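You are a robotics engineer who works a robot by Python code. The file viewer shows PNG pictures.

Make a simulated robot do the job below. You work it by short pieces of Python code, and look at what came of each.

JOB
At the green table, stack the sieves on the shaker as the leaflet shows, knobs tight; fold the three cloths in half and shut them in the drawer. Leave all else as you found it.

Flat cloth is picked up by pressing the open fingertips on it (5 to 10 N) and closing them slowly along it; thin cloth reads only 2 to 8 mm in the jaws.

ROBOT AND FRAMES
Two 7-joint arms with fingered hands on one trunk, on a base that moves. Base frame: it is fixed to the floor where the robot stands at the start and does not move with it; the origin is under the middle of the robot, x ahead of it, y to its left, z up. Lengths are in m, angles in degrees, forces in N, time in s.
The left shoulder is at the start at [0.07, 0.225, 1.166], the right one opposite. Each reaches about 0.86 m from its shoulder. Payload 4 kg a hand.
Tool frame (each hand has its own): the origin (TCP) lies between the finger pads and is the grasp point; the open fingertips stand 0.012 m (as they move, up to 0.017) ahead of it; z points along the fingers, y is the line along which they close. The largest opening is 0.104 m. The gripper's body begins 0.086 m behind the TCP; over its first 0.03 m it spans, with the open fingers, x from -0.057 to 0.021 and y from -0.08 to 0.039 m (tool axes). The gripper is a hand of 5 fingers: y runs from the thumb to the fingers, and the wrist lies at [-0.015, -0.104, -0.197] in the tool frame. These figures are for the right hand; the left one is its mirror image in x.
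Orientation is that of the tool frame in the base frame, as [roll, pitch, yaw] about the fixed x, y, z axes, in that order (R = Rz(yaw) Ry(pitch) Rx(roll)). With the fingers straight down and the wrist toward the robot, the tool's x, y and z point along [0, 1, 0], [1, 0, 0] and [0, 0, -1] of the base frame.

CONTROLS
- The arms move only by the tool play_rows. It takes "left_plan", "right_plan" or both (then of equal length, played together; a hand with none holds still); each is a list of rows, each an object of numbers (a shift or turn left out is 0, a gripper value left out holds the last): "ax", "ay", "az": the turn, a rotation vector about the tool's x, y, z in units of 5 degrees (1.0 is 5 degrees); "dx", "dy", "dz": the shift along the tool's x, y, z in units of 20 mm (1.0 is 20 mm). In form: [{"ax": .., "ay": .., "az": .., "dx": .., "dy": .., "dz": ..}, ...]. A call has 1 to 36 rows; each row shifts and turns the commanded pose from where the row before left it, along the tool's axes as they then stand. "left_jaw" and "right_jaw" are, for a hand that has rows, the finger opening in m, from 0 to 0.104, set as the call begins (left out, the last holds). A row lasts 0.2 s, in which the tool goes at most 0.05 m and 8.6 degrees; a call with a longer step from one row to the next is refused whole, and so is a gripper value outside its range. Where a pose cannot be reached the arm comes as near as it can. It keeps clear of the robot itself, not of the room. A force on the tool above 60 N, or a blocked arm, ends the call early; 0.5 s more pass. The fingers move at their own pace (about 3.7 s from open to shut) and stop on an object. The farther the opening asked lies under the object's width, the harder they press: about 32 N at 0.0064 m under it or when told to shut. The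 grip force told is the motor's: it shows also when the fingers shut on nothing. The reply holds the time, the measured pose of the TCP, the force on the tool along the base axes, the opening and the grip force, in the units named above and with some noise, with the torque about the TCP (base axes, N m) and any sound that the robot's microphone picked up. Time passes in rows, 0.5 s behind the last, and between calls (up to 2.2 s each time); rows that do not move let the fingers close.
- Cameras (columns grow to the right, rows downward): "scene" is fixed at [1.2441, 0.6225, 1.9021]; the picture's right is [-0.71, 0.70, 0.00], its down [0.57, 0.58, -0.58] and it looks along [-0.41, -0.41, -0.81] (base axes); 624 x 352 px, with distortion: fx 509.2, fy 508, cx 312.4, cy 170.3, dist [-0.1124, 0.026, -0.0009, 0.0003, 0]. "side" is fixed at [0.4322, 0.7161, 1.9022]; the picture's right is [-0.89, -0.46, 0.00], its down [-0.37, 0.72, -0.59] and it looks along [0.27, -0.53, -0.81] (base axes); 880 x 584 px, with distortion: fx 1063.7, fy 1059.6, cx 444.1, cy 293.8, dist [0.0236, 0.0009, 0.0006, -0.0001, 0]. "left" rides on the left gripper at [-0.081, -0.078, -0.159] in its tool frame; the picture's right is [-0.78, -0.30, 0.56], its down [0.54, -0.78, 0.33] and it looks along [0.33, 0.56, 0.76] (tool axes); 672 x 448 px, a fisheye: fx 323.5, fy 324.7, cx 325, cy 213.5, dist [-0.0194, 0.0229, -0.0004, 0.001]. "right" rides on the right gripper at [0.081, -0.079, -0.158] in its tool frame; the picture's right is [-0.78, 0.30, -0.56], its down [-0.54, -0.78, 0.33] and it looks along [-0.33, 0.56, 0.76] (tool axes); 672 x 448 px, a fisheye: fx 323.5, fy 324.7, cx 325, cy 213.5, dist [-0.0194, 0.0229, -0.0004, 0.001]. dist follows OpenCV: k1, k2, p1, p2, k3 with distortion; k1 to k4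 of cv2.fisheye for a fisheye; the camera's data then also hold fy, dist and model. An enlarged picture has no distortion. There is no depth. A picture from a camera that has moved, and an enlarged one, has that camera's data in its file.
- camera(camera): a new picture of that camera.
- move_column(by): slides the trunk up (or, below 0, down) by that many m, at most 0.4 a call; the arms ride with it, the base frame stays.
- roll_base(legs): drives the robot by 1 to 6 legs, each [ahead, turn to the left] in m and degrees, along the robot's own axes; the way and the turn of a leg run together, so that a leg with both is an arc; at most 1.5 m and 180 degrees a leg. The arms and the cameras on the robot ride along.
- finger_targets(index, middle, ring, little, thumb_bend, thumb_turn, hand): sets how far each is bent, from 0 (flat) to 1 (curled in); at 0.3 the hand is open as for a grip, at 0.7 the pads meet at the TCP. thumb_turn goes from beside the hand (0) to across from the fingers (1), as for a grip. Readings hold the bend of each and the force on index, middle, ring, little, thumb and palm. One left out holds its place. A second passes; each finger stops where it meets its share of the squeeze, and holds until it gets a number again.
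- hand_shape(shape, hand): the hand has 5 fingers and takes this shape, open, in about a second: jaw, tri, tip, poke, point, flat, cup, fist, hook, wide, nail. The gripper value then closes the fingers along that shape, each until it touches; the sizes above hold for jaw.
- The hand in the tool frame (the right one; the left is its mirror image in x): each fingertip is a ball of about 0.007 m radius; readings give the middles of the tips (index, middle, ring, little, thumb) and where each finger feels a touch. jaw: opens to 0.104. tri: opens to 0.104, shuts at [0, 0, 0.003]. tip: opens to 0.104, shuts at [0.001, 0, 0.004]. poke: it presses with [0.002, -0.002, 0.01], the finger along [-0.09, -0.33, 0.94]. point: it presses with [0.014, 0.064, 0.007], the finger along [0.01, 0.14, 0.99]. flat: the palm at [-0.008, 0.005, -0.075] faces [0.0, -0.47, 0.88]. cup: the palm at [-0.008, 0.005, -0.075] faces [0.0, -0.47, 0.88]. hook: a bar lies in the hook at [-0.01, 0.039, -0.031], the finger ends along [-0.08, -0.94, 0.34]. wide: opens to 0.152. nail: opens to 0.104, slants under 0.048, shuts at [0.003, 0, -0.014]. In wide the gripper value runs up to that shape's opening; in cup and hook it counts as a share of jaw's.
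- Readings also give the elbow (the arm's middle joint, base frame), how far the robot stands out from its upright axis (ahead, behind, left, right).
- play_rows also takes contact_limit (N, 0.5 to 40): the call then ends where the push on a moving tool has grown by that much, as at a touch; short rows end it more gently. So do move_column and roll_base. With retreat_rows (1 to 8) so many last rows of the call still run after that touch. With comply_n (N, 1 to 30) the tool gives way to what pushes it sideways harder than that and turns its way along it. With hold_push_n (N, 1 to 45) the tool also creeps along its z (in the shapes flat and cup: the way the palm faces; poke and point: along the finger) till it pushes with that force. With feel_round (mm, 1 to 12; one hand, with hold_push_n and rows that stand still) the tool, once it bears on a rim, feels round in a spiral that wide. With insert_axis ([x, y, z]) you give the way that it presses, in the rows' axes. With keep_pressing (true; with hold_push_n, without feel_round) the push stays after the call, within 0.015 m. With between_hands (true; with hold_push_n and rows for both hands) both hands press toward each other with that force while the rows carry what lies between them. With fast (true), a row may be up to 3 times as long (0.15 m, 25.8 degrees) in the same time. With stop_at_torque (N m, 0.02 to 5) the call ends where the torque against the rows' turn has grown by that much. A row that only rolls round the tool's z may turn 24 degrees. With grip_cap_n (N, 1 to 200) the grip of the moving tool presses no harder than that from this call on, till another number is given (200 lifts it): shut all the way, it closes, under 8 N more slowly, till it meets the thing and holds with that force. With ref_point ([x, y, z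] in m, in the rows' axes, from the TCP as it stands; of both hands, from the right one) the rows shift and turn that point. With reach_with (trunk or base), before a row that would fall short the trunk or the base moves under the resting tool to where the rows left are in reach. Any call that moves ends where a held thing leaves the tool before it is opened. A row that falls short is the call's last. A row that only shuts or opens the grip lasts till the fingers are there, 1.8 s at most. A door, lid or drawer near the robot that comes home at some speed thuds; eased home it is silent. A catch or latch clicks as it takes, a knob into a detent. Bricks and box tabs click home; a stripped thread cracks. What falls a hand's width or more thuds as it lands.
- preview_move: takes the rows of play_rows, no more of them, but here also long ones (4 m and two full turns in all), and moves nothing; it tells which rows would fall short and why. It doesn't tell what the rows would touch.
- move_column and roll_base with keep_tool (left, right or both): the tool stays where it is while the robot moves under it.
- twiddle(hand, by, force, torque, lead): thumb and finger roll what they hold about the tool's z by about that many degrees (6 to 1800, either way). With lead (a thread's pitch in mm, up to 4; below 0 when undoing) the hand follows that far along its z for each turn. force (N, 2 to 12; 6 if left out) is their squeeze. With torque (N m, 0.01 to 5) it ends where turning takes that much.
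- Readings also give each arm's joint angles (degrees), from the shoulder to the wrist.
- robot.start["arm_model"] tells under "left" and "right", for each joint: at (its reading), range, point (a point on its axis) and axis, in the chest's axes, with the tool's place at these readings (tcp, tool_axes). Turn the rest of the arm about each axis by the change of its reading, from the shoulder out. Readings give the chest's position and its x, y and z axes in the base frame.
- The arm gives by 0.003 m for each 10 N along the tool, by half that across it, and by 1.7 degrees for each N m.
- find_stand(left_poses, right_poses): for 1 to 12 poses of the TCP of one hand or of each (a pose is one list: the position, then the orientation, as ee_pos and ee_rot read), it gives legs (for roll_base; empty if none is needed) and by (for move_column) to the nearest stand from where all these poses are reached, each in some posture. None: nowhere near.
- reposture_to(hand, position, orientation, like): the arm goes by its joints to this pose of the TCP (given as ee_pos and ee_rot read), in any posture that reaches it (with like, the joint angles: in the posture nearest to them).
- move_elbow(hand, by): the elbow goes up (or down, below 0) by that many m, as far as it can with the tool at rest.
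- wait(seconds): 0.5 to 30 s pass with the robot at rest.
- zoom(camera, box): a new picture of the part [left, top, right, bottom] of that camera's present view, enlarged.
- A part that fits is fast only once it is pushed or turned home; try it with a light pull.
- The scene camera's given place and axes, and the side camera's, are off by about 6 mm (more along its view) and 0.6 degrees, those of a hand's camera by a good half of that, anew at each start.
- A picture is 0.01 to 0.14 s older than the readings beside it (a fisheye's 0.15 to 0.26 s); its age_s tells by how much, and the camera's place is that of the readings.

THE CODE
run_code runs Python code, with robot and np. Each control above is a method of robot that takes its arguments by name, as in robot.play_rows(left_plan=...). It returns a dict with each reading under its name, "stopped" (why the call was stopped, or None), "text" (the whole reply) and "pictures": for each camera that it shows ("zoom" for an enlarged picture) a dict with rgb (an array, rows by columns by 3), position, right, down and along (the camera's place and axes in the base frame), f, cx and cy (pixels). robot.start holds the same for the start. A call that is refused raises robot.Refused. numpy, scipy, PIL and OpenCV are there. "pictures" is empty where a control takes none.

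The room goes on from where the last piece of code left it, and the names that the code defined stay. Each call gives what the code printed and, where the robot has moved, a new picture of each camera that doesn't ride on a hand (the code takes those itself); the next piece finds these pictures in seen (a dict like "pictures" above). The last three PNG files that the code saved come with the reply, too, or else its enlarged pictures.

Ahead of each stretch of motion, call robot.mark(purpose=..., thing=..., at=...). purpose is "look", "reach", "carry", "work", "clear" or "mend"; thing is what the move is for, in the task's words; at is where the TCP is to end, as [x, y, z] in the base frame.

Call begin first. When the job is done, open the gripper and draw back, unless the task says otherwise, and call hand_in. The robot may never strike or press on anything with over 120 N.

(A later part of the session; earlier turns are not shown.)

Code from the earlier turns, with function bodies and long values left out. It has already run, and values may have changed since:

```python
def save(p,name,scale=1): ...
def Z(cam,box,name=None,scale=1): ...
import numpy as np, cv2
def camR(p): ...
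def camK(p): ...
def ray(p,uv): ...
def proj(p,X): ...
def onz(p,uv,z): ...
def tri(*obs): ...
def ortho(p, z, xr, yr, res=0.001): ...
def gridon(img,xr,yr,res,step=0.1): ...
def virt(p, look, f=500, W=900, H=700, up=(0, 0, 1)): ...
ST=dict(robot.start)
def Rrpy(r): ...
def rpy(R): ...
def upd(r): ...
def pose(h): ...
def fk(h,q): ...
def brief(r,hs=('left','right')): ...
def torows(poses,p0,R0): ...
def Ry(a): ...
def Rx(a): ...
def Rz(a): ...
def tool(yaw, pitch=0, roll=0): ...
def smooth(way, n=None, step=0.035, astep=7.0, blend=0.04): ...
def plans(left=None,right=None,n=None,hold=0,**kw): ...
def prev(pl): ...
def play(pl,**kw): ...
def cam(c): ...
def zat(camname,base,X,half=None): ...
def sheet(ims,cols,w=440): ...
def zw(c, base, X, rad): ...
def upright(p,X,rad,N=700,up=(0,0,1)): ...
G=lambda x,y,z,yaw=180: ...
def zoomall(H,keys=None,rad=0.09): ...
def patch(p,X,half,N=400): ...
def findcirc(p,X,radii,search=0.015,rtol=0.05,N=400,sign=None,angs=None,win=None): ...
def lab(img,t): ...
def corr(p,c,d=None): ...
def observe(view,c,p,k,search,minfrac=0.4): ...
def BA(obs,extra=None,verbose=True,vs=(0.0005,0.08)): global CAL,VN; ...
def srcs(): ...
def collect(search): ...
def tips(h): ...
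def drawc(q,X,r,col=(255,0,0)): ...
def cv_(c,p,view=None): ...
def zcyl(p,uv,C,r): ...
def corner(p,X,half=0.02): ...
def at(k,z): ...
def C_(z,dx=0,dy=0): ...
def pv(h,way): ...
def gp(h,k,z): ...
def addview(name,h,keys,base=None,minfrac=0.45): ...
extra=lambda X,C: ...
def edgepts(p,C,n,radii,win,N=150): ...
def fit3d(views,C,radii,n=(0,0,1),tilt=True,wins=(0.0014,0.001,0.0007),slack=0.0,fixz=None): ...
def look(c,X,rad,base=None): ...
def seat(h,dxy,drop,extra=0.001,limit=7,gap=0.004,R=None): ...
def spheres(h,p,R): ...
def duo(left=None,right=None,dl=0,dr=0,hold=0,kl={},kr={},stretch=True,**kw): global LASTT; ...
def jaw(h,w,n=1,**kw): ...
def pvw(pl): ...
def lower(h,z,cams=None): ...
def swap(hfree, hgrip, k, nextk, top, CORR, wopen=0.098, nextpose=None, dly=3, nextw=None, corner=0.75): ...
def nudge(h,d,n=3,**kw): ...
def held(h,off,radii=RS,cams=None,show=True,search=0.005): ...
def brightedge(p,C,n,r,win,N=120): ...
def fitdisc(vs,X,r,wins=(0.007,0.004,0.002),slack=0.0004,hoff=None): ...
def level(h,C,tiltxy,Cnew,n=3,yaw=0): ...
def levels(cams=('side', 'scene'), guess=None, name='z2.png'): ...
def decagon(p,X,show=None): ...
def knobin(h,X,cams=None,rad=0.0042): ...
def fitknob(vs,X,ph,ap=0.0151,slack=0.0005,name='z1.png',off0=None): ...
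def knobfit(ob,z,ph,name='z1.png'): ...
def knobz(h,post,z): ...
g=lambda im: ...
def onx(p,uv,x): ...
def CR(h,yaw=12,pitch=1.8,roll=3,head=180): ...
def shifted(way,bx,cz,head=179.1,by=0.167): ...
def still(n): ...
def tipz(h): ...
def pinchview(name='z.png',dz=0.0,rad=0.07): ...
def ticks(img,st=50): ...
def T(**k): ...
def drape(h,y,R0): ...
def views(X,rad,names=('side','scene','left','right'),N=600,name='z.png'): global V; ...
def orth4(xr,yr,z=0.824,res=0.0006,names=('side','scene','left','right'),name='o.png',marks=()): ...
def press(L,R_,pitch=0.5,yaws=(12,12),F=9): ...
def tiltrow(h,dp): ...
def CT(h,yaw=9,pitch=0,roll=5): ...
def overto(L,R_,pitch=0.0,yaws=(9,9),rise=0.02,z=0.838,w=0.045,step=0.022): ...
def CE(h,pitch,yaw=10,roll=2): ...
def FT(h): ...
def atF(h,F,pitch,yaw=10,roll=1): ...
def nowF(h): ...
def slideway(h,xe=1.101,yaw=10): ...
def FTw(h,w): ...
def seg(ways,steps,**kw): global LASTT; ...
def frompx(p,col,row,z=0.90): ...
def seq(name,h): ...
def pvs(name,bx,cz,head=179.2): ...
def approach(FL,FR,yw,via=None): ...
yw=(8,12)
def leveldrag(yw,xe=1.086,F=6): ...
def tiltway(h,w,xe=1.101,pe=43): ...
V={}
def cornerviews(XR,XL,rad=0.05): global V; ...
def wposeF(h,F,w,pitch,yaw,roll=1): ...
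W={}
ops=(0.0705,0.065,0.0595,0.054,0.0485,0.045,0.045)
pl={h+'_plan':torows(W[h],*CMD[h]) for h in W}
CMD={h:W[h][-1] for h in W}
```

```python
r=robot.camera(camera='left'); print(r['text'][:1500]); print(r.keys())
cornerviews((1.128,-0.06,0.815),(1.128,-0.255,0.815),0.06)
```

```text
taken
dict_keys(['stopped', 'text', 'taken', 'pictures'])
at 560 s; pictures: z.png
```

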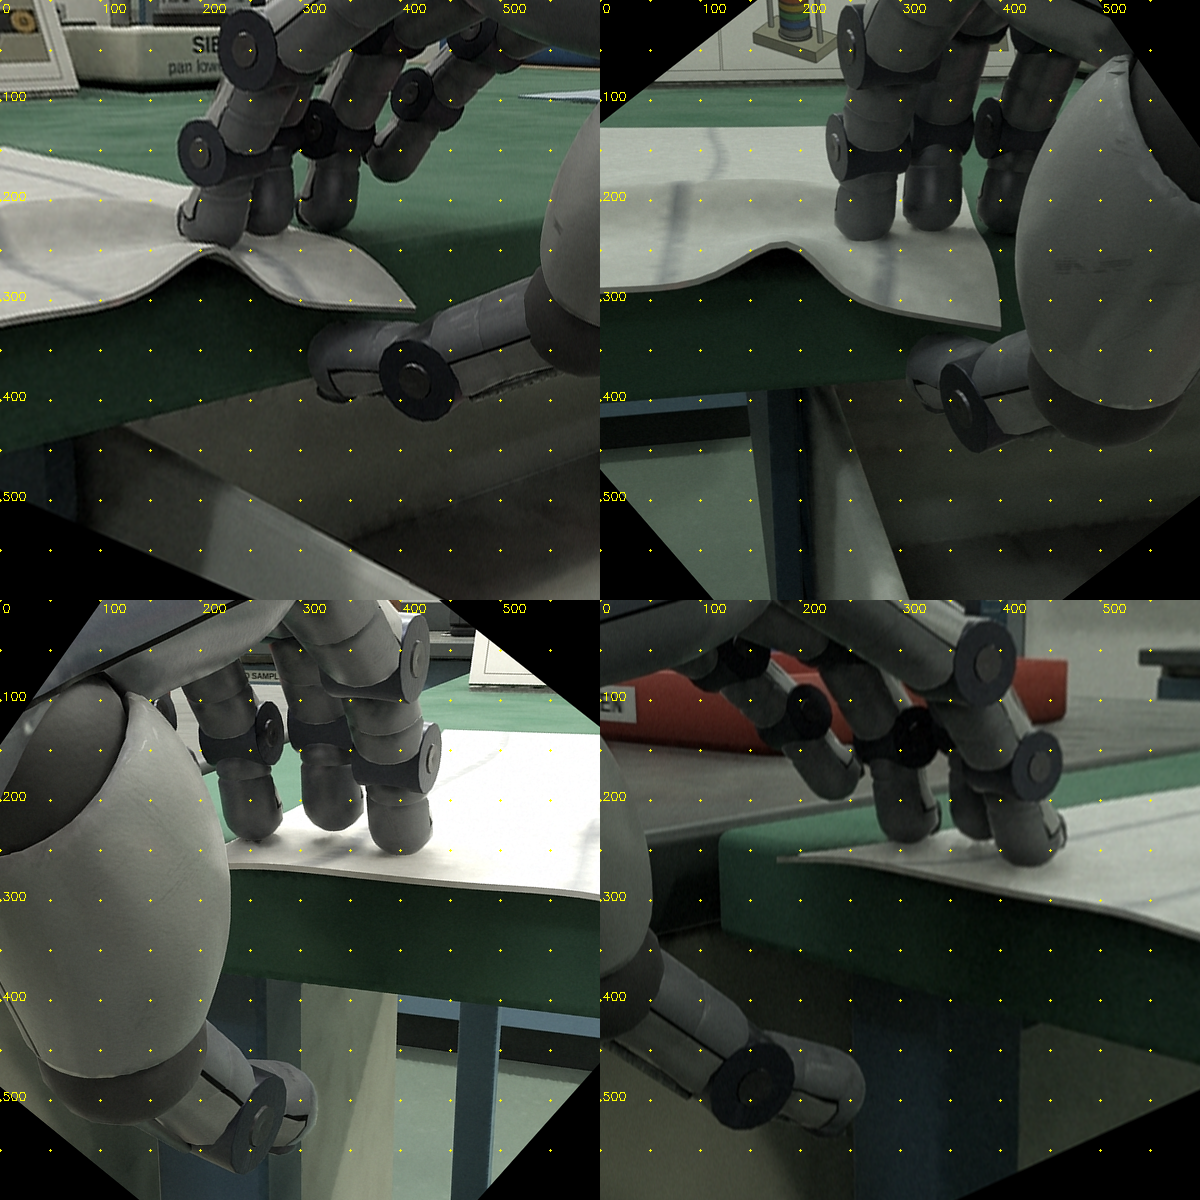

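```python
r=robot.wait(seconds=0.5); upd(r); print(r['text'][:1400])
print(tipz('left'),tipz('right'),sep='\n')
print('thumbR',T(leftR=(337,355),rightR=(335,367)))
```

```text
t: 560.4
left_ee_pos: [1.1319, -0.2503, 0.8062]
left_ee_rot: [136.7, 0.9, -97.9]
left_contact_force: [-3.6, 0.3, 3.8]
left_mean force: [-3.15, 0.28, 3.48]
left_wrist_torque: [-0.15, 0.12, -0.22]
left_width: 0.0524
left_grip_force: 9.0
left_shape: jaw
left_bend: [0.47, 0.47, 0.51, 0.53, 0.52, 1.0]
left_finger forces: [0.0, 0.0, 0.0, 0.0, 0.0, 0.0]
left_fingertips: [[-0.0073, 0.0353, 0.0038], [0.0113, 0.0355, 0.0039], [0.0277, 0.0327, -0.0001], [0.042, 0.0318, -0.0122], [-0.0005, -0.0298, 0.0025]]
left_joint angles: [40.2, 43.9, -73.0, 63.6, 66.0, 22.2, 0.6]
left_elbow: [1.597, -0.315, 1.048]
right_ee_pos: [1.1234, -0.0531, 0.8085]
right_ee_rot: [136.4, -1.2, -78.3]
right_contact_force: [-1.5, 0.2, 7.4]
right_mean force: [-1.01, 0.45, 6.58]
right_wrist_torque: [-0.2, 0.27, 0.11]
right_width: 0.0468
right_grip_force: 0.0
right_shape: jaw
right_bend: [0.51, 0.5, 0.53, 0.53, 0.51, 1.0]
right_finger forces: [0.1, 0.0, 0.0, 0.1, 0.0, 0.1]
right_fingertips: [[0.0057, 0.0308, 0.0039], [-0.0108, 0.0327, 0.0049], [-0.0268, 0.0309, -0.0004], [-0.0431, 0.0322, -0.0112], [0.0001, -0.032, 0.0032]]
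right_joint angles: [46.0, -2.9, -92.1, 56.1, -37.8, -67.0, 111.6]
right_elbow: [1.388, 0.281, 1.008]
trunk travel left (down, up): [-0.731, 0.209]
robot x, y, heading: [1.7261, 0.1636, -166.9]
stands out: [0.72, 0.27, 0.51, 0.31]
chest position: [1.729, 0.1674, 1.2364]
chest axes: [[-0.9741, -0.226
[[ 1.1048 -0.2395  0.8278]
 [ 1.1021 -0.2579  0.8275]
 [ 1.1045 -0.2748  0.8283]
 [ 1.1114 -0.2903  0.8362]
 [ 1.1518 -0.2522  0.784 ]]
[[ 1.1    -0.0634  0.827 ]
 [ 1.0946 -0.0476  0.8273]
 [ 1.0962 -0.0309  0.8295]
 [ 1.0993 -0.0134  0.8379]
 [ 1.1441 -0.0494  0.7841]]
thumbR (array([ 1.133, -0.054,  0.803]), array([0.0007, 0.0007]))
at 560 s; pictures: scene, side
```

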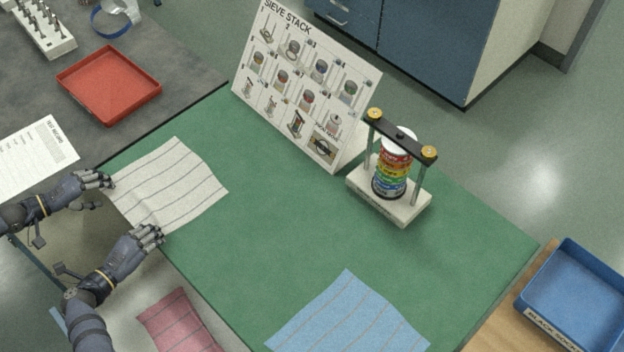

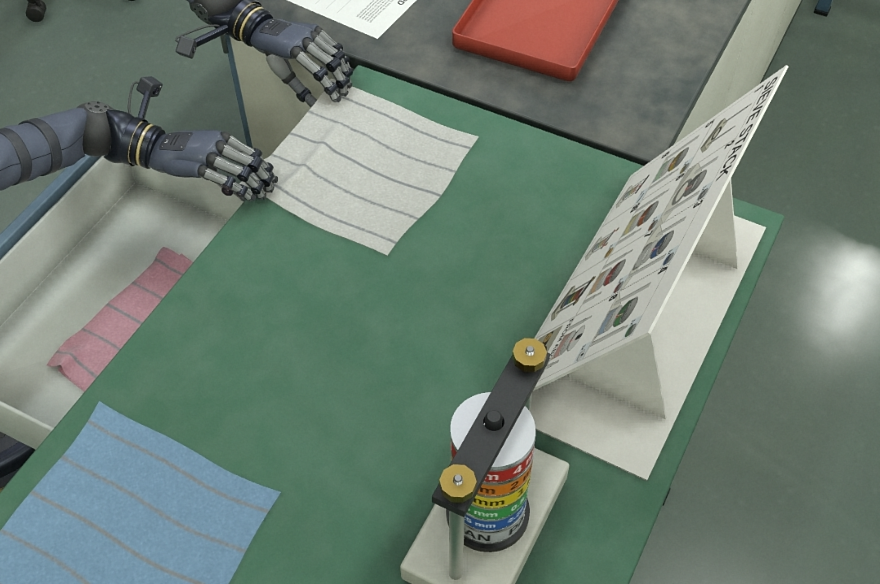

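```python
W={}
for h,yy,yaw_ in (('left',-0.2525,yw[0]),('right',-0.0575,yw[1])):
    p,R=CMD[h]; R=CE(h,43,yaw_,1)
    pts=[(p[0]-0.002,0.815),(1.120,0.821),(1.115,0.826),(1.114,0.832),(1.1135,0.838),(1.111,0.844)]
    W[h]=[(np.array([x,p[1]+(yy-p[1])*min(1,(k+0.3)/2.5),z]),R) for k,(x,z) in enumerate(pts)]
pl={h+'_plan':torows(W[h],*CMD[h]) for h in W}
pvw(pl)
robot.mark(purpose='reach',thing='white cloth',at=[float(v) for v in W['right'][-1][0]])
r=play(pl,left_jaw=0.028,right_jaw=0.028)
CMD={h:W[h][-1] for h in W}
for h in ('left','right'): print(h,CMD[h][0].round(4),ST[h+'_finger forces'],ST[h+'_contact_force'],tipz(h))
cornerviews((1.12,-0.06,0.835),(1.12,-0.255,0.835),0.06)
```

```text
['every row is in reach']
t 562.4 stopped None base [1.7261, 0.1636, -166.9] chest [1.728, 0.1666, 1.2356]
  left [1.1109, -0.2531, 0.8428] [137.2, 1.0, -97.9] F [-0.7, -0.2, -2.1] T [0.01, 0.23, -0.29] w 0.0286 g 0.0 jaw ff [0.0, 0.0, 0.0, 0.1, 0.1, 0.0] q [42.8, 45.0, -69.8, 66.9, 67.3, 15.7, -1.0] el [1.592, -0.321, 1.059]
  right [1.1117, -0.0571, 0.8445] [137.1, -1.2, -78.3] F [1.7, 0.6, -0.8] T [-0.33, 0.14, 0.12] w 0.0304 g 7.3 jaw ff [0.1, 0.0, 0.0, 0.0, 0.1, 0.1] q [49.6, -0.8, -90.5, 62.3, -32.9, -68.4, 106.1] el [1.37, 0.289, 1.022]
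  > left joints allow a turn about the tool's z of: [280.0, 0.0]
  > right joints allow a turn about the tool's z of: [30.0, -170.0]
left [ 1.111  -0.2525  0.844 ] [0.0, 0.0, 0.0, 0.1, 0.1, 0.0] [-0.7, -0.2, -2.1] [[ 1.0931 -0.2455  0.855 ]
 [ 1.0921 -0.2615  0.8542]
 [ 1.091  -0.2789  0.8574]
 [ 1.0959 -0.2954  0.866 ]
 [ 1.1237 -0.2542  0.8265]]
right [ 1.111  -0.0575  0.844 ] [0.1, 0.0, 0.0, 0.0, 0.1, 0.1] [1.7, 0.6, -0.8] [[ 1.094  -0.0665  0.8569]
 [ 1.0896 -0.0512  0.857 ]
 [ 1.0913 -0.0342  0.8575]
 [ 1.0945 -0.0159  0.8665]
 [ 1.1248 -0.0541  0.8297]]
at 562 s; pictures: scene, side, z.png
```

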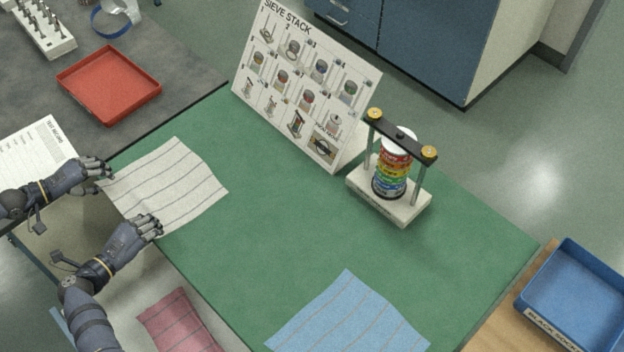

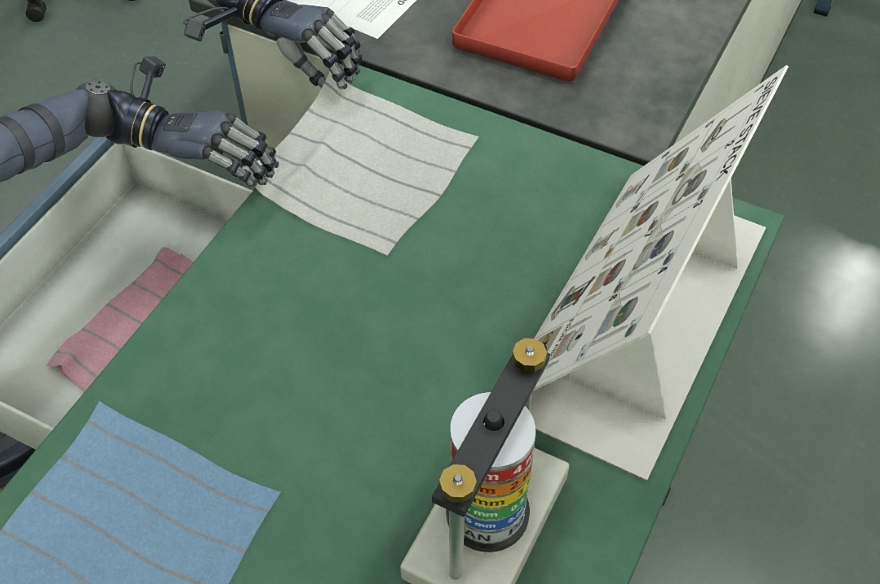

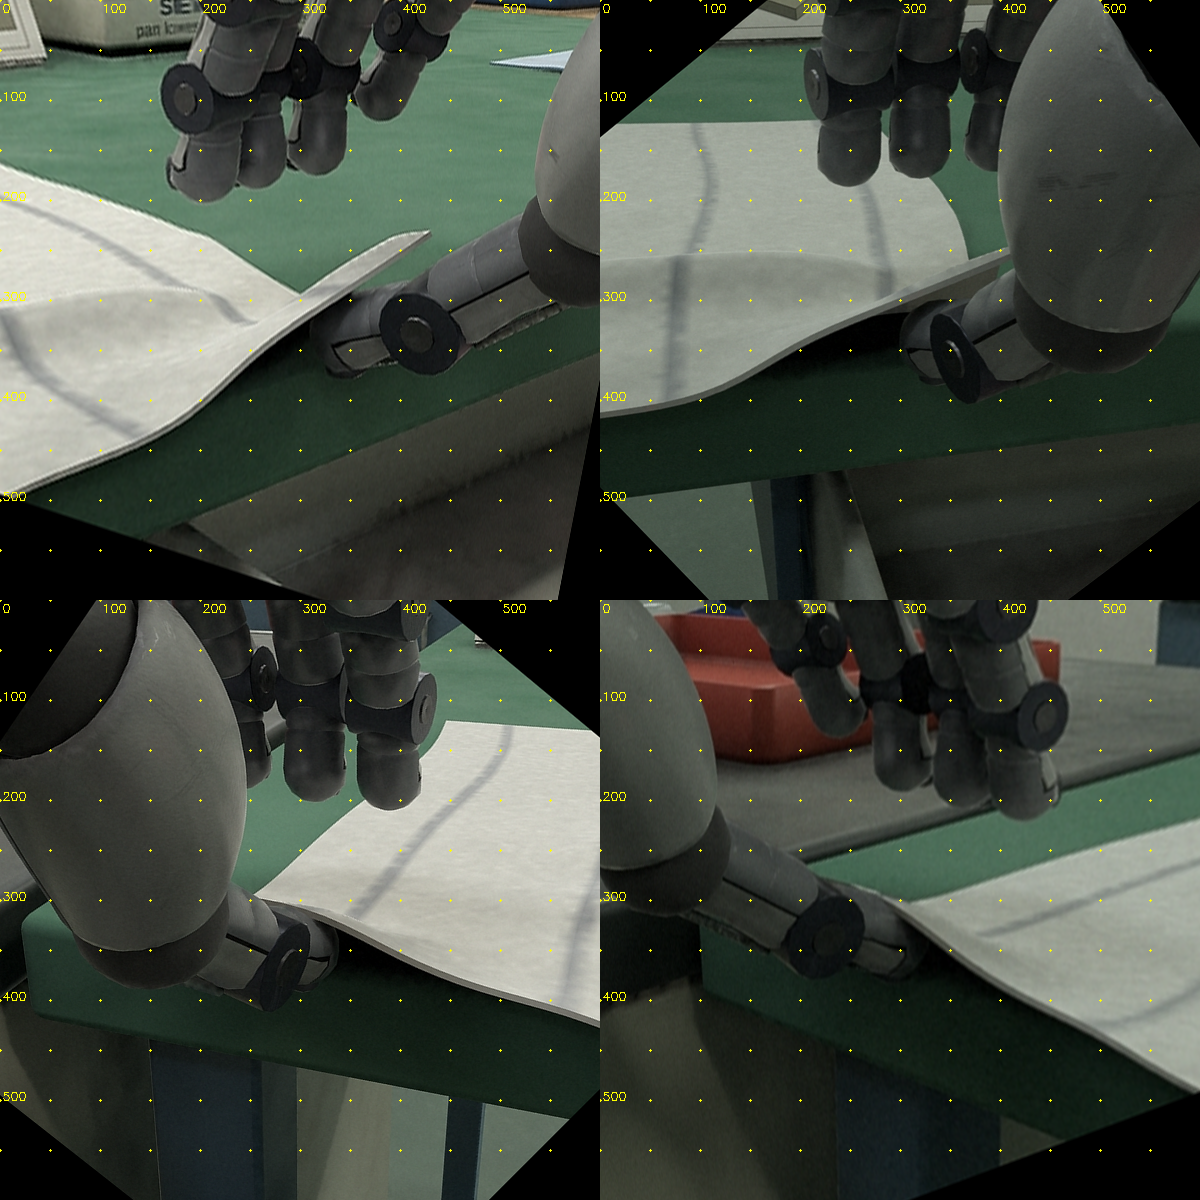

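```python
W={}
for h,pts in (('left',[(1.110,0.848),(1.106,0.8485),(1.1015,0.848)]),('right',[(1.1105,0.846),(1.1085,0.8465),(1.106,0.8465)])):
    p,R=CMD[h]
    W[h]=[(np.array([x,p[1],z]),R) for x,z in pts]
pl={h+'_plan':torows(W[h],*CMD[h]) for h in W}
robot.mark(purpose='reach',thing='white cloth',at=[float(v) for v in W['right'][-1][0]])
r=play(pl,left_jaw=0.017,right_jaw=0.017)
CMD={h:W[h][-1] for h in W}
for h in ('left','right'): print(h,CMD[h][0].round(4),ST[h+'_finger forces'],ST[h+'_contact_force'],tipz(h))
cornerviews((1.115,-0.06,0.84),(1.115,-0.255,0.84),0.05)
```

```text
t 563.6 stopped None base [1.7261, 0.1636, -166.9] chest [1.7281, 0.1666, 1.2356]
  left [1.1016, -0.2529, 0.8466] [137.1, 1.0, -97.9] F [-0.3, 0.7, -0.5] T [-0.19, -0.03, -0.09] w 0.0165 g 0.1 jaw ff [0.0, 0.1, 0.0, 0.0, 0.0, 0.0] q [44.5, 44.0, -70.9, 65.2, 66.3, 15.5, 0.8] el [1.584, -0.319, 1.061]
  right [1.1067, -0.0571, 0.8468] [137.0, -1.2, -78.3] F [2.1, 1.3, -1.1] T [-0.27, 0.1, 0.16] w 0.0166 g 0.0 jaw ff [0.1, 0.0, 0.2, 0.1, 0.1, 0.1] q [49.9, -0.9, -90.1, 61.7, -32.8, -67.7, 106.0] el [1.369, 0.289, 1.023]
  > left joints allow a turn about the tool's z of: [280.0, 0.0]
  > right joints allow a turn about the tool's z of: [30.0, -170.0]
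left [ 1.1015 -0.2525  0.848 ] [0.0, 0.1, 0.0, 0.0, 0.0, 0.0] [-0.3, 0.7, -0.5] [[ 1.0898 -0.2457  0.8539]
 [ 1.0866 -0.2614  0.854 ]
 [ 1.0876 -0.2798  0.8554]
 [ 1.0921 -0.2941  0.865 ]
 [ 1.1107 -0.2534  0.8354]]
right [ 1.106  -0.0575  0.8465] [0.1, 0.0, 0.2, 0.1, 0.1, 0.1] [2.1, 1.3, -1.1] [[ 1.0937 -0.0655  0.8536]
 [ 1.0902 -0.0493  0.8543]
 [ 1.09   -0.0327  0.8557]
 [ 1.0927 -0.0148  0.8668]
 [ 1.1165 -0.0553  0.8336]]
at 564 s; pictures: scene, side, z.png
```

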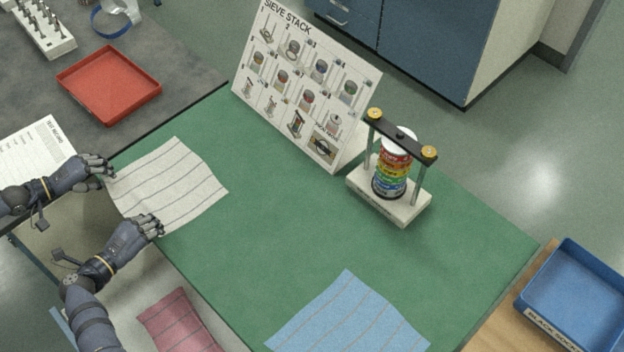

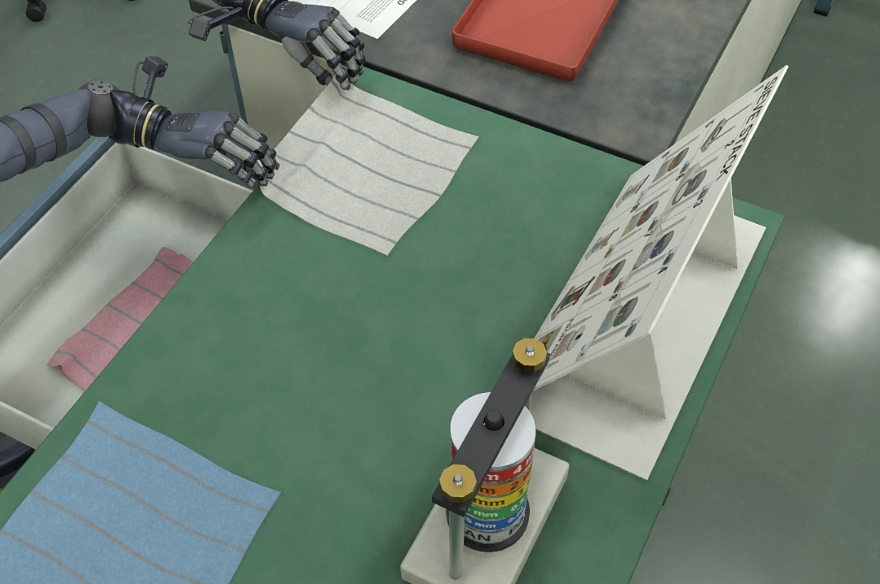

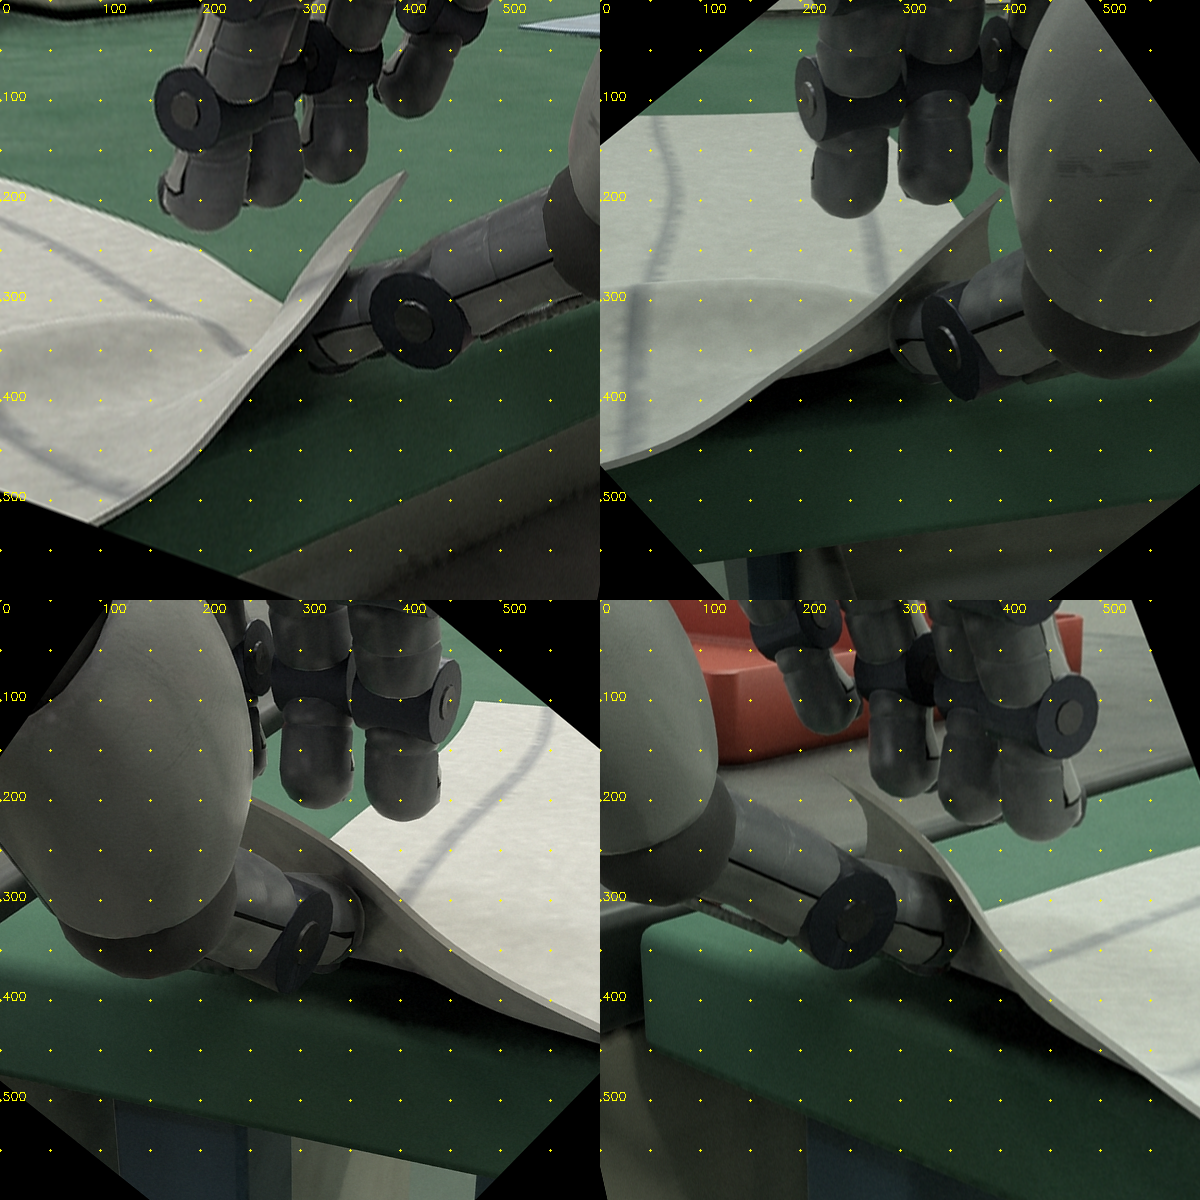

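```python
def curvetri(ca,pa,cb,pb,n=200):
    # triangulate two polylines
    def dens(P):
        P=np.array(P,float); s=np.r_[0,np.cumsum(np.linalg.norm(np.diff(P,axis=0),axis=1))]; t=np.linspace(0,s[-1],n)
        return np.c_[np.interp(t,s,P[:,0]),np.interp(t,s,P[:,1])]
    B=dens(pb); out=[]
    for a in pa:
        best=min((tri((V[ca],a),(V[cb],b)) for b in B),key=lambda x:np.max(x[1]))
        out.append(np.r_[best[0].round(4),np.max(best[1]).round(4)])
    return np.array(out)
np.set_printoptions(suppress=True)
print(curvetri('rightR',[(400,188),(370,213),(330,247),(290,288),(240,335),(180,378)],'leftR',[(404,172),(375,222),(345,275),(310,320),(270,365),(220,425),(180,470),(150,495),(100,522)]))
print(curvetri('leftL',[(252,200),(300,226),(340,257),(380,293),(420,340),(460,380)],'rightL',[(248,180),(290,210),(330,243),(360,285),(385,325),(410,365),(450,410),(500,450),(600,520)]))
```

```text
[[ 1.1254 -0.0467  0.8615  0.0001]
 [ 1.1272 -0.0519  0.8584  0.    ]
 [ 1.1295 -0.0588  0.8542  0.0001]
 [ 1.1308 -0.0653  0.8488  0.0001]
 [ 1.1285 -0.0726  0.8407  0.    ]
 [ 1.1287 -0.0821  0.8346  0.    ]]
[[ 1.1104 -0.2652  0.8549  0.    ]
 [ 1.1103 -0.2567  0.8512  0.    ]
 [ 1.1101 -0.2497  0.8466  0.    ]
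 [ 1.1129 -0.2418  0.8424  0.    ]
 [ 1.1124 -0.2349  0.8346  0.0001]
 [ 1.1098 -0.2283  0.8271  0.    ]]
at 564 s; pictures: none, as the robot has not moved
```

```python
W={'left':[(np.array([1.0995,-0.2545,0.8455]),CE('left',38,yw[0],1)),(np.array([1.098,-0.2555,0.8432]),CE('left',33,yw[0],1))],
   'right':[(np.array([1.106,-0.0575,0.8465]),CE('right',38,yw[1],1)),(np.array([1.106,-0.0575,0.8465]),CE('right',33,yw[1],1))]}
pl={h+'_plan':torows(W[h],*CMD[h]) for h in W}
pvw(pl)
robot.mark(purpose='reach',thing='white cloth',at=[float(v) for v in W['right'][-1][0]])
r=play(pl)
CMD={h:W[h][-1] for h in W}
W={'left':[(np.array([1.1003,-0.2555,0.8411]),CMD['left'][1]),(np.array([1.1026,-0.2555,0.839]),CMD['left'][1])],
   'right':[(np.array([1.1087,-0.0575,0.8452]),CMD['right'][1]),(np.array([1.1112,-0.0575,0.8437]),CMD['right'][1])]}
pl={h+'_plan':torows(W[h],*CMD[h])+[dict(dx=0.0)]*2 for h in W}
r=play(pl,left_jaw=0.0,right_jaw=0.0,grip_cap_n=15)
CMD={h:W[h][-1] for h in W}
for h in ('left','right'): print(h,CMD[h][0].round(4),ST[h+'_finger forces'],ST[h+'_contact_force'],tipz(h))
cornerviews((1.11,-0.06,0.842),(1.105,-0.255,0.84),0.05)
```

```text
['every row is in reach']
t 564.6 stopped None base [1.7261, 0.1636, -166.9] chest [1.7278, 0.1667, 1.2355]
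  left [1.0975, -0.2554, 0.8424] [146.9, 1.3, -98.2] F [0.0, 1.0, -0.8] T [-0.24, 0.08, -0.02] w 0.0159 g 0.1 jaw ff [0.1, 0.0, 0.0, 0.0, 0.0, 0.0] q [50.4, 44.4, -74.9, 65.5, 67.8, 3.6, 3.2] el [1.57, -0.324, 1.081]
  right [1.107, -0.0569, 0.8463] [146.8, -1.3, -78.2] F [0.5, 0.6, -0.3] T [-0.14, -0.08, 0.16] w 0.0174 g 0.0 jaw ff [0.1, 0.1, 0.0, 0.1, 0.0, 0.1] q [51.5, 0.3, -85.6, 65.1, -20.6, -65.5, 96.1] el [1.361, 0.294, 1.031]
  > left joints allow a turn about the tool's z of: [0.0, 0.0]
  > right joints allow a turn about the tool's z of: [40.0, -100.0]
t 565.9 stopped None base [1.7261, 0.1636, -166.9] chest [1.728, 0.1666, 1.2356]
  left [1.1024, -0.2553, 0.8381] [147.2, 1.1, -98.1] F [-0.8, -0.8, -0.5] T [-0.08, -0.02, -0.22] w 0.0 g 15.6 jaw ff [0.1, 0.0, 0.1, 0.0, 0.0, 0.1] q [48.4, 44.5, -72.4, 66.2, 67.6, 2.8, 1.5] el [1.575, -0.323, 1.075]
  right [1.1115, -0.057, 0.8437] [146.7, -1.2, -78.1] F [-0.3, 0.8, 0.0] T [-0.35, -0.08, 0.28] w 0.0 g 11.6 jaw ff [0.1, 0.1, 0.1, 0.0, 0.0, 0.1] q [51.0, 0.3, -85.8, 65.4, -21.3, -66.0, 96.4] el [1.363, 0.294, 1.029]
  > left_mean force: [-0.55, -0.57, -0.4]
  > right_mean force: [-0.3, 1.01, 0.13]
  > left joints allow a turn about the tool's z of: [0.0, 0.0]
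  > right joints allow a turn about the tool's z of: [40.0, -100.0]
left [ 1.1026 -0.2555  0.839 ] [0.1, 0.0, 0.1, 0.0, 0.0, 0.1] [-0.8, -0.8, -0.5] [[ 1.0968 -0.2475  0.837 ]
 [ 1.0982 -0.2662  0.8348]
 [ 1.0982 -0.2829  0.8369]
 [ 1.1013 -0.2985  0.8487]
 [ 1.107  -0.2557  0.8306]]
right [ 1.1112 -0.0575  0.8437] [0.1, 0.1, 0.1, 0.0, 0.0, 0.1] [-0.3, 0.8, 0.0] [[ 1.1079 -0.0655  0.8422]
 [ 1.1037 -0.0468  0.841 ]
 [ 1.1054 -0.0301  0.8425]
 [ 1.1076 -0.0131  0.854 ]
 [ 1.1159 -0.0567  0.8347]]
at 567 s; pictures: scene, side, z.png
```

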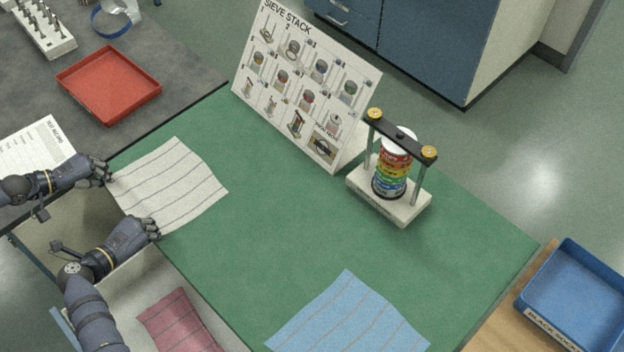

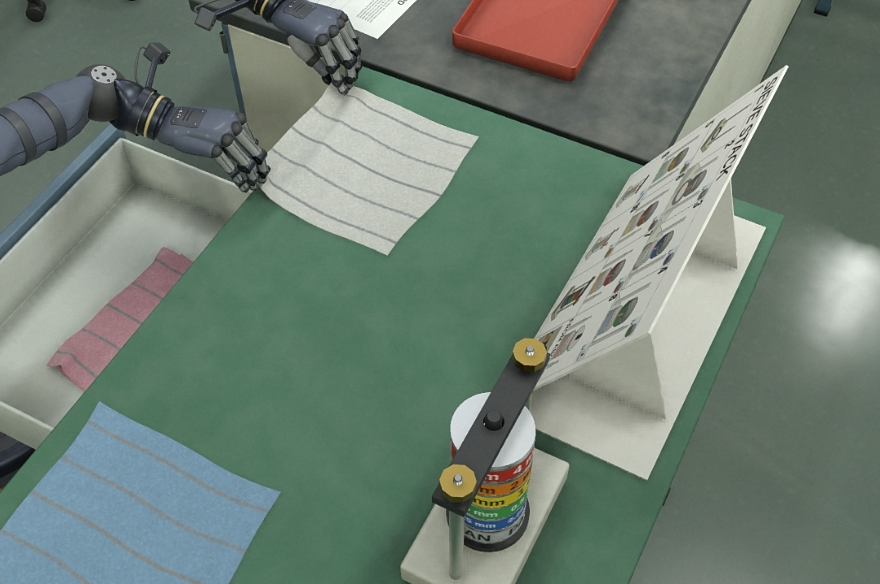

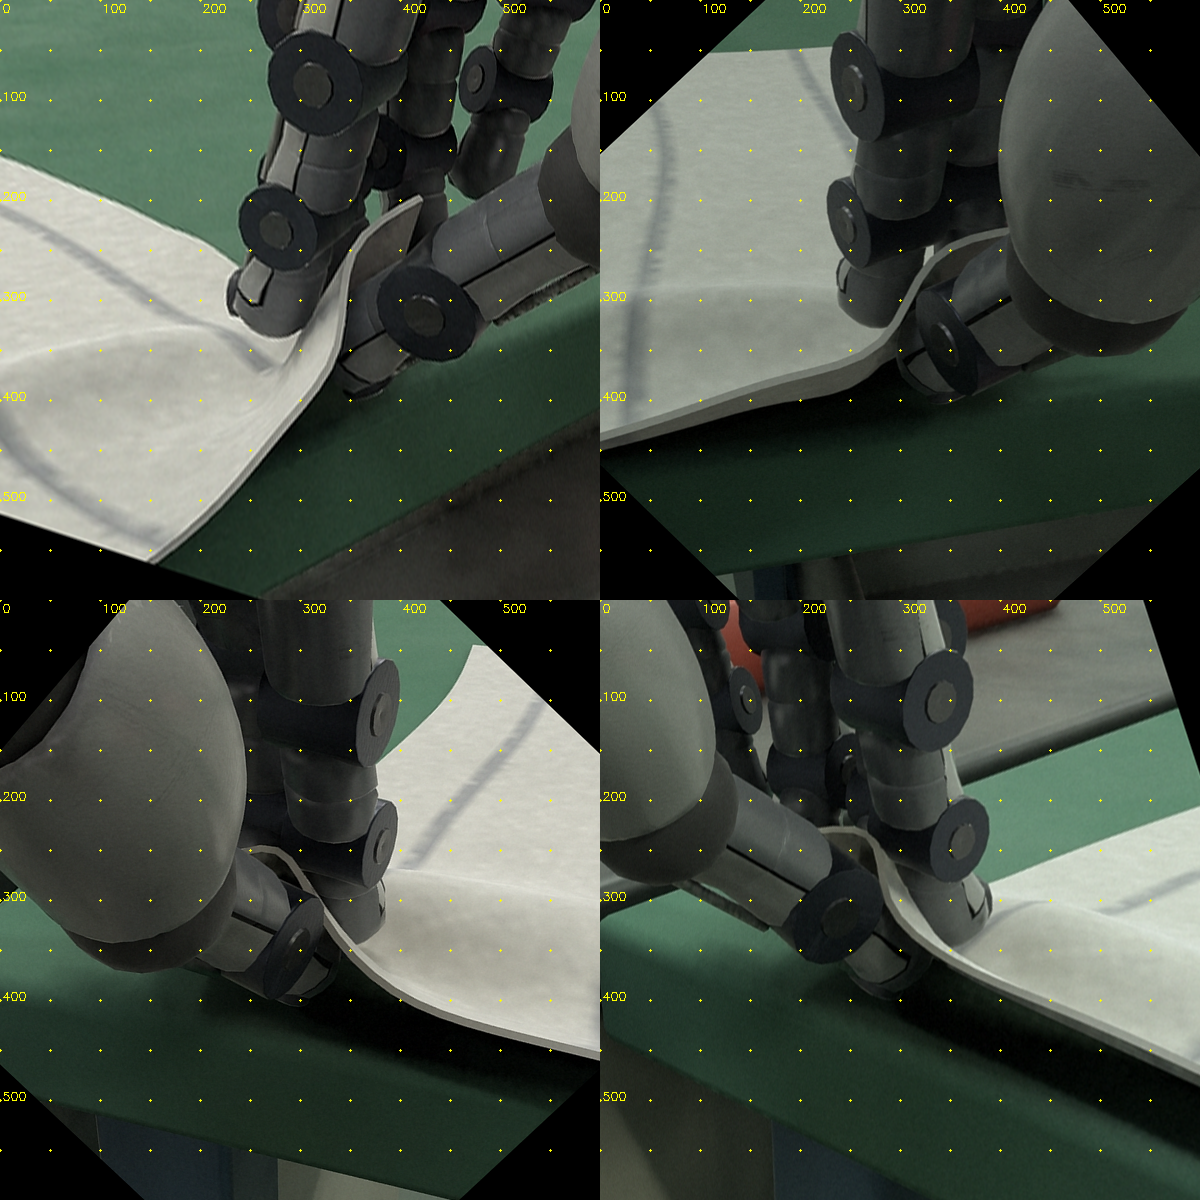

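```python
cR=curvetri('rightR',[(400,232),(365,240),(335,262),(312,297),(285,335),(230,362)],'leftR',[(420,198),(390,220),(365,245),(350,275),(343,315),(335,355),(310,390),(270,440),(220,495),(150,562)])
cL=curvetri('leftL',[(245,250),(275,250),(300,270),(322,305),(350,355),(400,402)],'rightL',[(215,232),(255,230),(278,255),(293,290),(315,330),(350,358),(420,390),(500,430)])
for h,c in (('right',cR),('left',cL)):
    p,R=pose(h); print(h,((c[:,:3]-p)@R).round(4),c[:,3])
print(pose('left')[0],pose('right')[0])
```

```text
right [[-0.0072 -0.0021 -0.0193]
 [ 0.0003 -0.0034 -0.0214]
 [ 0.0033 -0.003  -0.0155]
 [ 0.0064 -0.0053 -0.0098]
 [ 0.0121 -0.0097 -0.0078]
 [ 0.0241 -0.0143 -0.0133]] [0. 0. 0. 0. 0. 0.]
left [[ 0.002  -0.0038 -0.0217]
 [-0.0002 -0.0005 -0.0172]
 [-0.0046 -0.0019 -0.0151]
 [-0.0081 -0.0044 -0.0099]
 [ 0.0284  0.0341  0.0945]
 [-0.0253 -0.0129 -0.0086]] [0.     0.     0.     0.     0.0008 0.0032]
[ 1.1024 -0.2553  0.8381] [ 1.1115 -0.057   0.8437]
at 567 s; pictures: none, as the robot has not moved
```

```python
YD={'left':0.053,'right':0.248}
W={}
for h,w in (('left',yw[0]),('right',yw[1])):
    p,R=pose(h); y=p[1]+(0.001 if h=='left' else -0.001)
    W[h]=[[(p+[0.006,0,0.014],R),((1.14,y,0.90),CE(h,32,w,1)),((1.165,y,1.03),CE(h,25,w,1))]]
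pl=seg(W,[0.022],blend=0.03)
pvw(pl)
robot.mark(purpose='carry',thing='white cloth',at=[1.165,-0.058,1.03])
r=play(pl)
pinchview('z.png',dz=-0.03,rad=0.08)
```

```text
rows 11 gap 0.033
['every row is in reach']
t 569.8 stopped None base [1.7261, 0.1636, -166.9] chest [1.728, 0.1666, 1.2356]
  left [1.1659, -0.2543, 1.0296] [154.7, 1.2, -98.0] F [-1.7, 0.8, -1.7] T [-0.02, 0.0, -0.08] w 0.0 g 14.7 jaw ff [0.0, 0.0, 0.0, 0.0, 0.0, 0.0] q [40.5, 56.4, -35.7, 100.4, 57.0, -41.6, 11.8] el [1.638, -0.36, 1.1]
  right [1.1646, -0.0587, 1.0302] [155.3, -0.8, -78.1] F [-0.2, 0.4, -0.8] T [-0.21, 0.02, 0.09] w 0.0 g 15.2 jaw ff [0.0, 0.0, 0.1, 0.0, 0.0, 0.0] q [63.7, 2.2, -73.6, 92.8, 2.4, -91.9, 74.9] el [1.32, 0.297, 1.094]
  > left joints allow a turn about the tool's z of: [170.0, -160.0]
  > right joints allow a turn about the tool's z of: [50.0, -180.0]
at 570 s; pictures: scene, side, z.png
```

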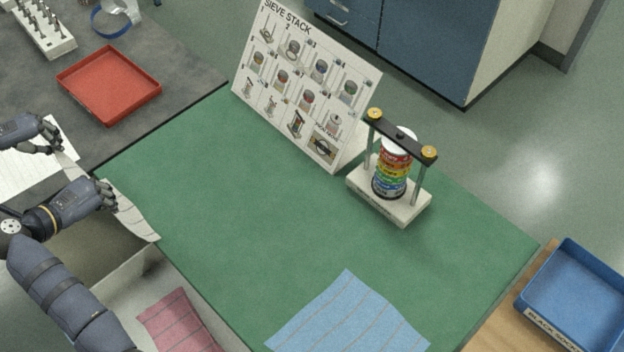

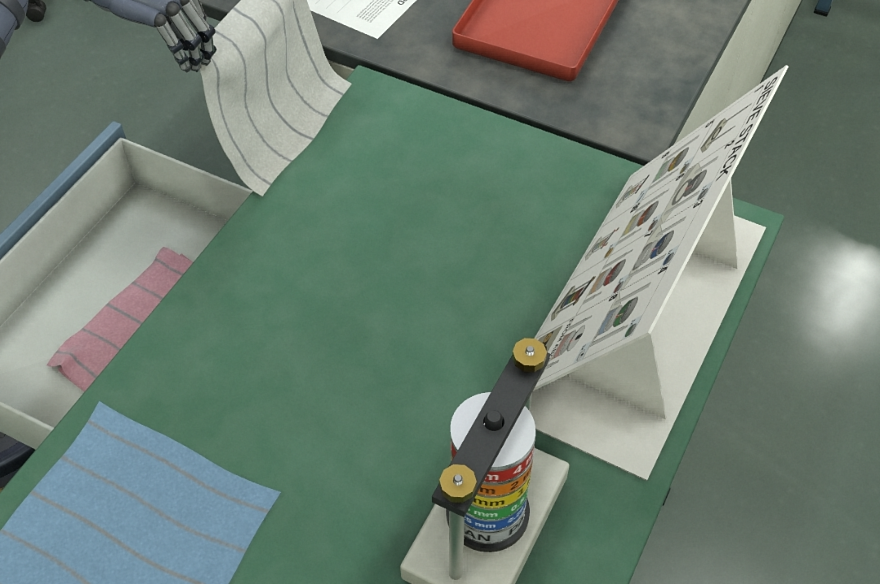

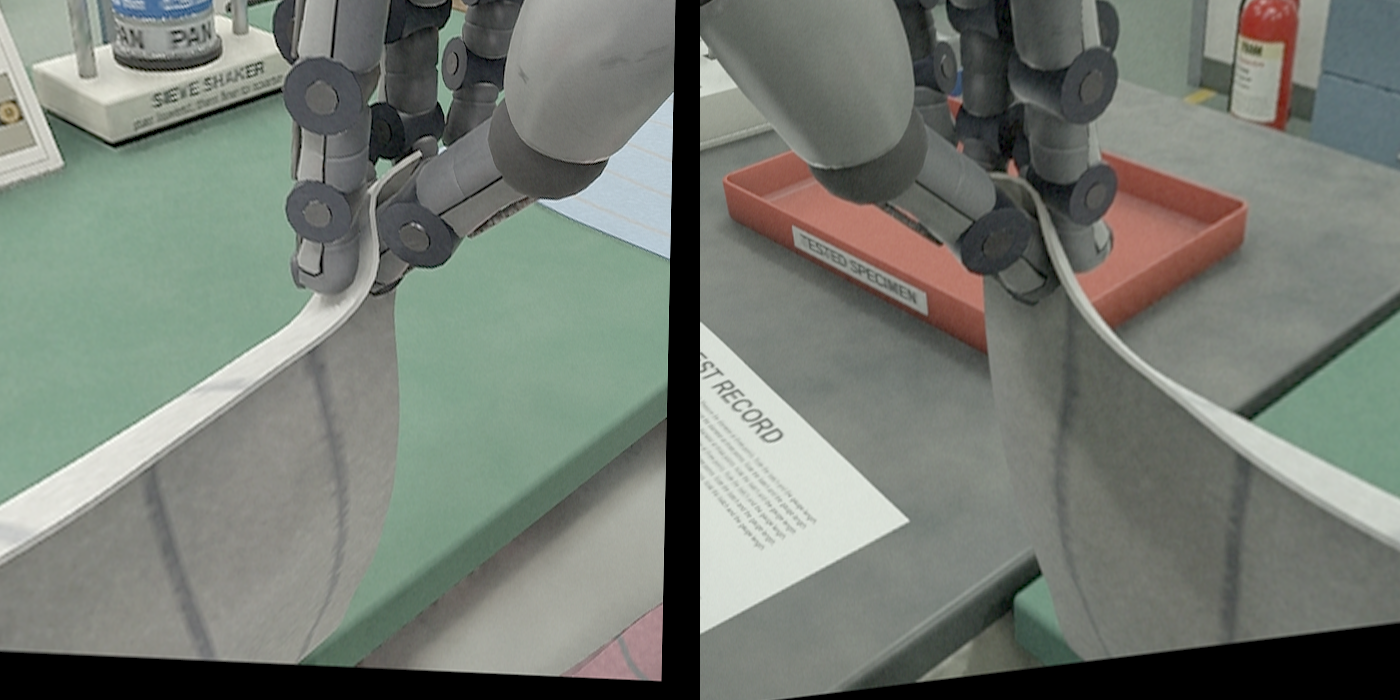

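```python
W={}
for h,w in (('left',yw[0]),('right',yw[1])):
    p,R=pose(h); y0=p[1]; y1=YD[h]
    W[h]=[[((1.19,y0+0.03,1.055),CE(h,24,w,1)),((1.215,y1-0.05,1.055),CE(h,20,10,1)),((1.245,y1,1.03),CE(h,17,10,1)),((1.272,y1,0.955),CE(h,12,10,1))]]
pl=seg(W,[0.024],blend=0.04)
pvw(pl)
robot.mark(purpose='carry',thing='white cloth',at=[1.272,0.248,0.955])
r=play(pl)
views(np.array([1.25,0.15,0.73]),0.2)
```

```text
rows 18 gap 0.022
['right hand would fall short: row 15 (row 15: joint 4 at its end (1 is at the shoulder); short by 0.013 m and 1.0 degrees; another posture of the arm reaches the last pose; with reach_with the robot looks for a place from which the rows are in reach)']
t 573.4 stopped None base [1.7261, 0.1636, -166.9] chest [1.7278, 0.1665, 1.2359]
  left [1.2503, 0.0512, 1.0089] [164.0, 0.8, -99.8] F [1.2, -0.2, -0.4] T [-0.07, 0.22, -0.11] w 0.0 g 14.3 jaw ff [0.0, 0.1, 0.1, 0.0, 0.1, 0.0] q [44.2, 24.5, -55.8, 126.0, 17.2, -85.6, 47.5] el [1.522, -0.237, 1.023]
  right [1.2434, 0.2421, 1.018] [163.6, -1.1, -80.1] F [-0.7, -1.1, 0.4] T [-0.1, -0.13, 0.05] w 0.0 g 14.5 jaw ff [0.0, 0.0, 0.0, 0.0, 0.0, 0.0] q [46.5, 54.9, -58.4, 143.8, 18.2, -92.6, 74.4] el [1.399, 0.589, 1.103]
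  > right hand out of reach, approached as far as the arm can: row 15 (row 15: joint 4 at its end (1 is at the shoulder); short by 0.013 m and 1.0 degrees)
  > left joints allow a turn about the tool's z of: [230.0, -40.0]
  > right joints allow a turn about the tool's z of: [20.0, -270.0]
at 574 s; pictures: scene, side, z.png
```

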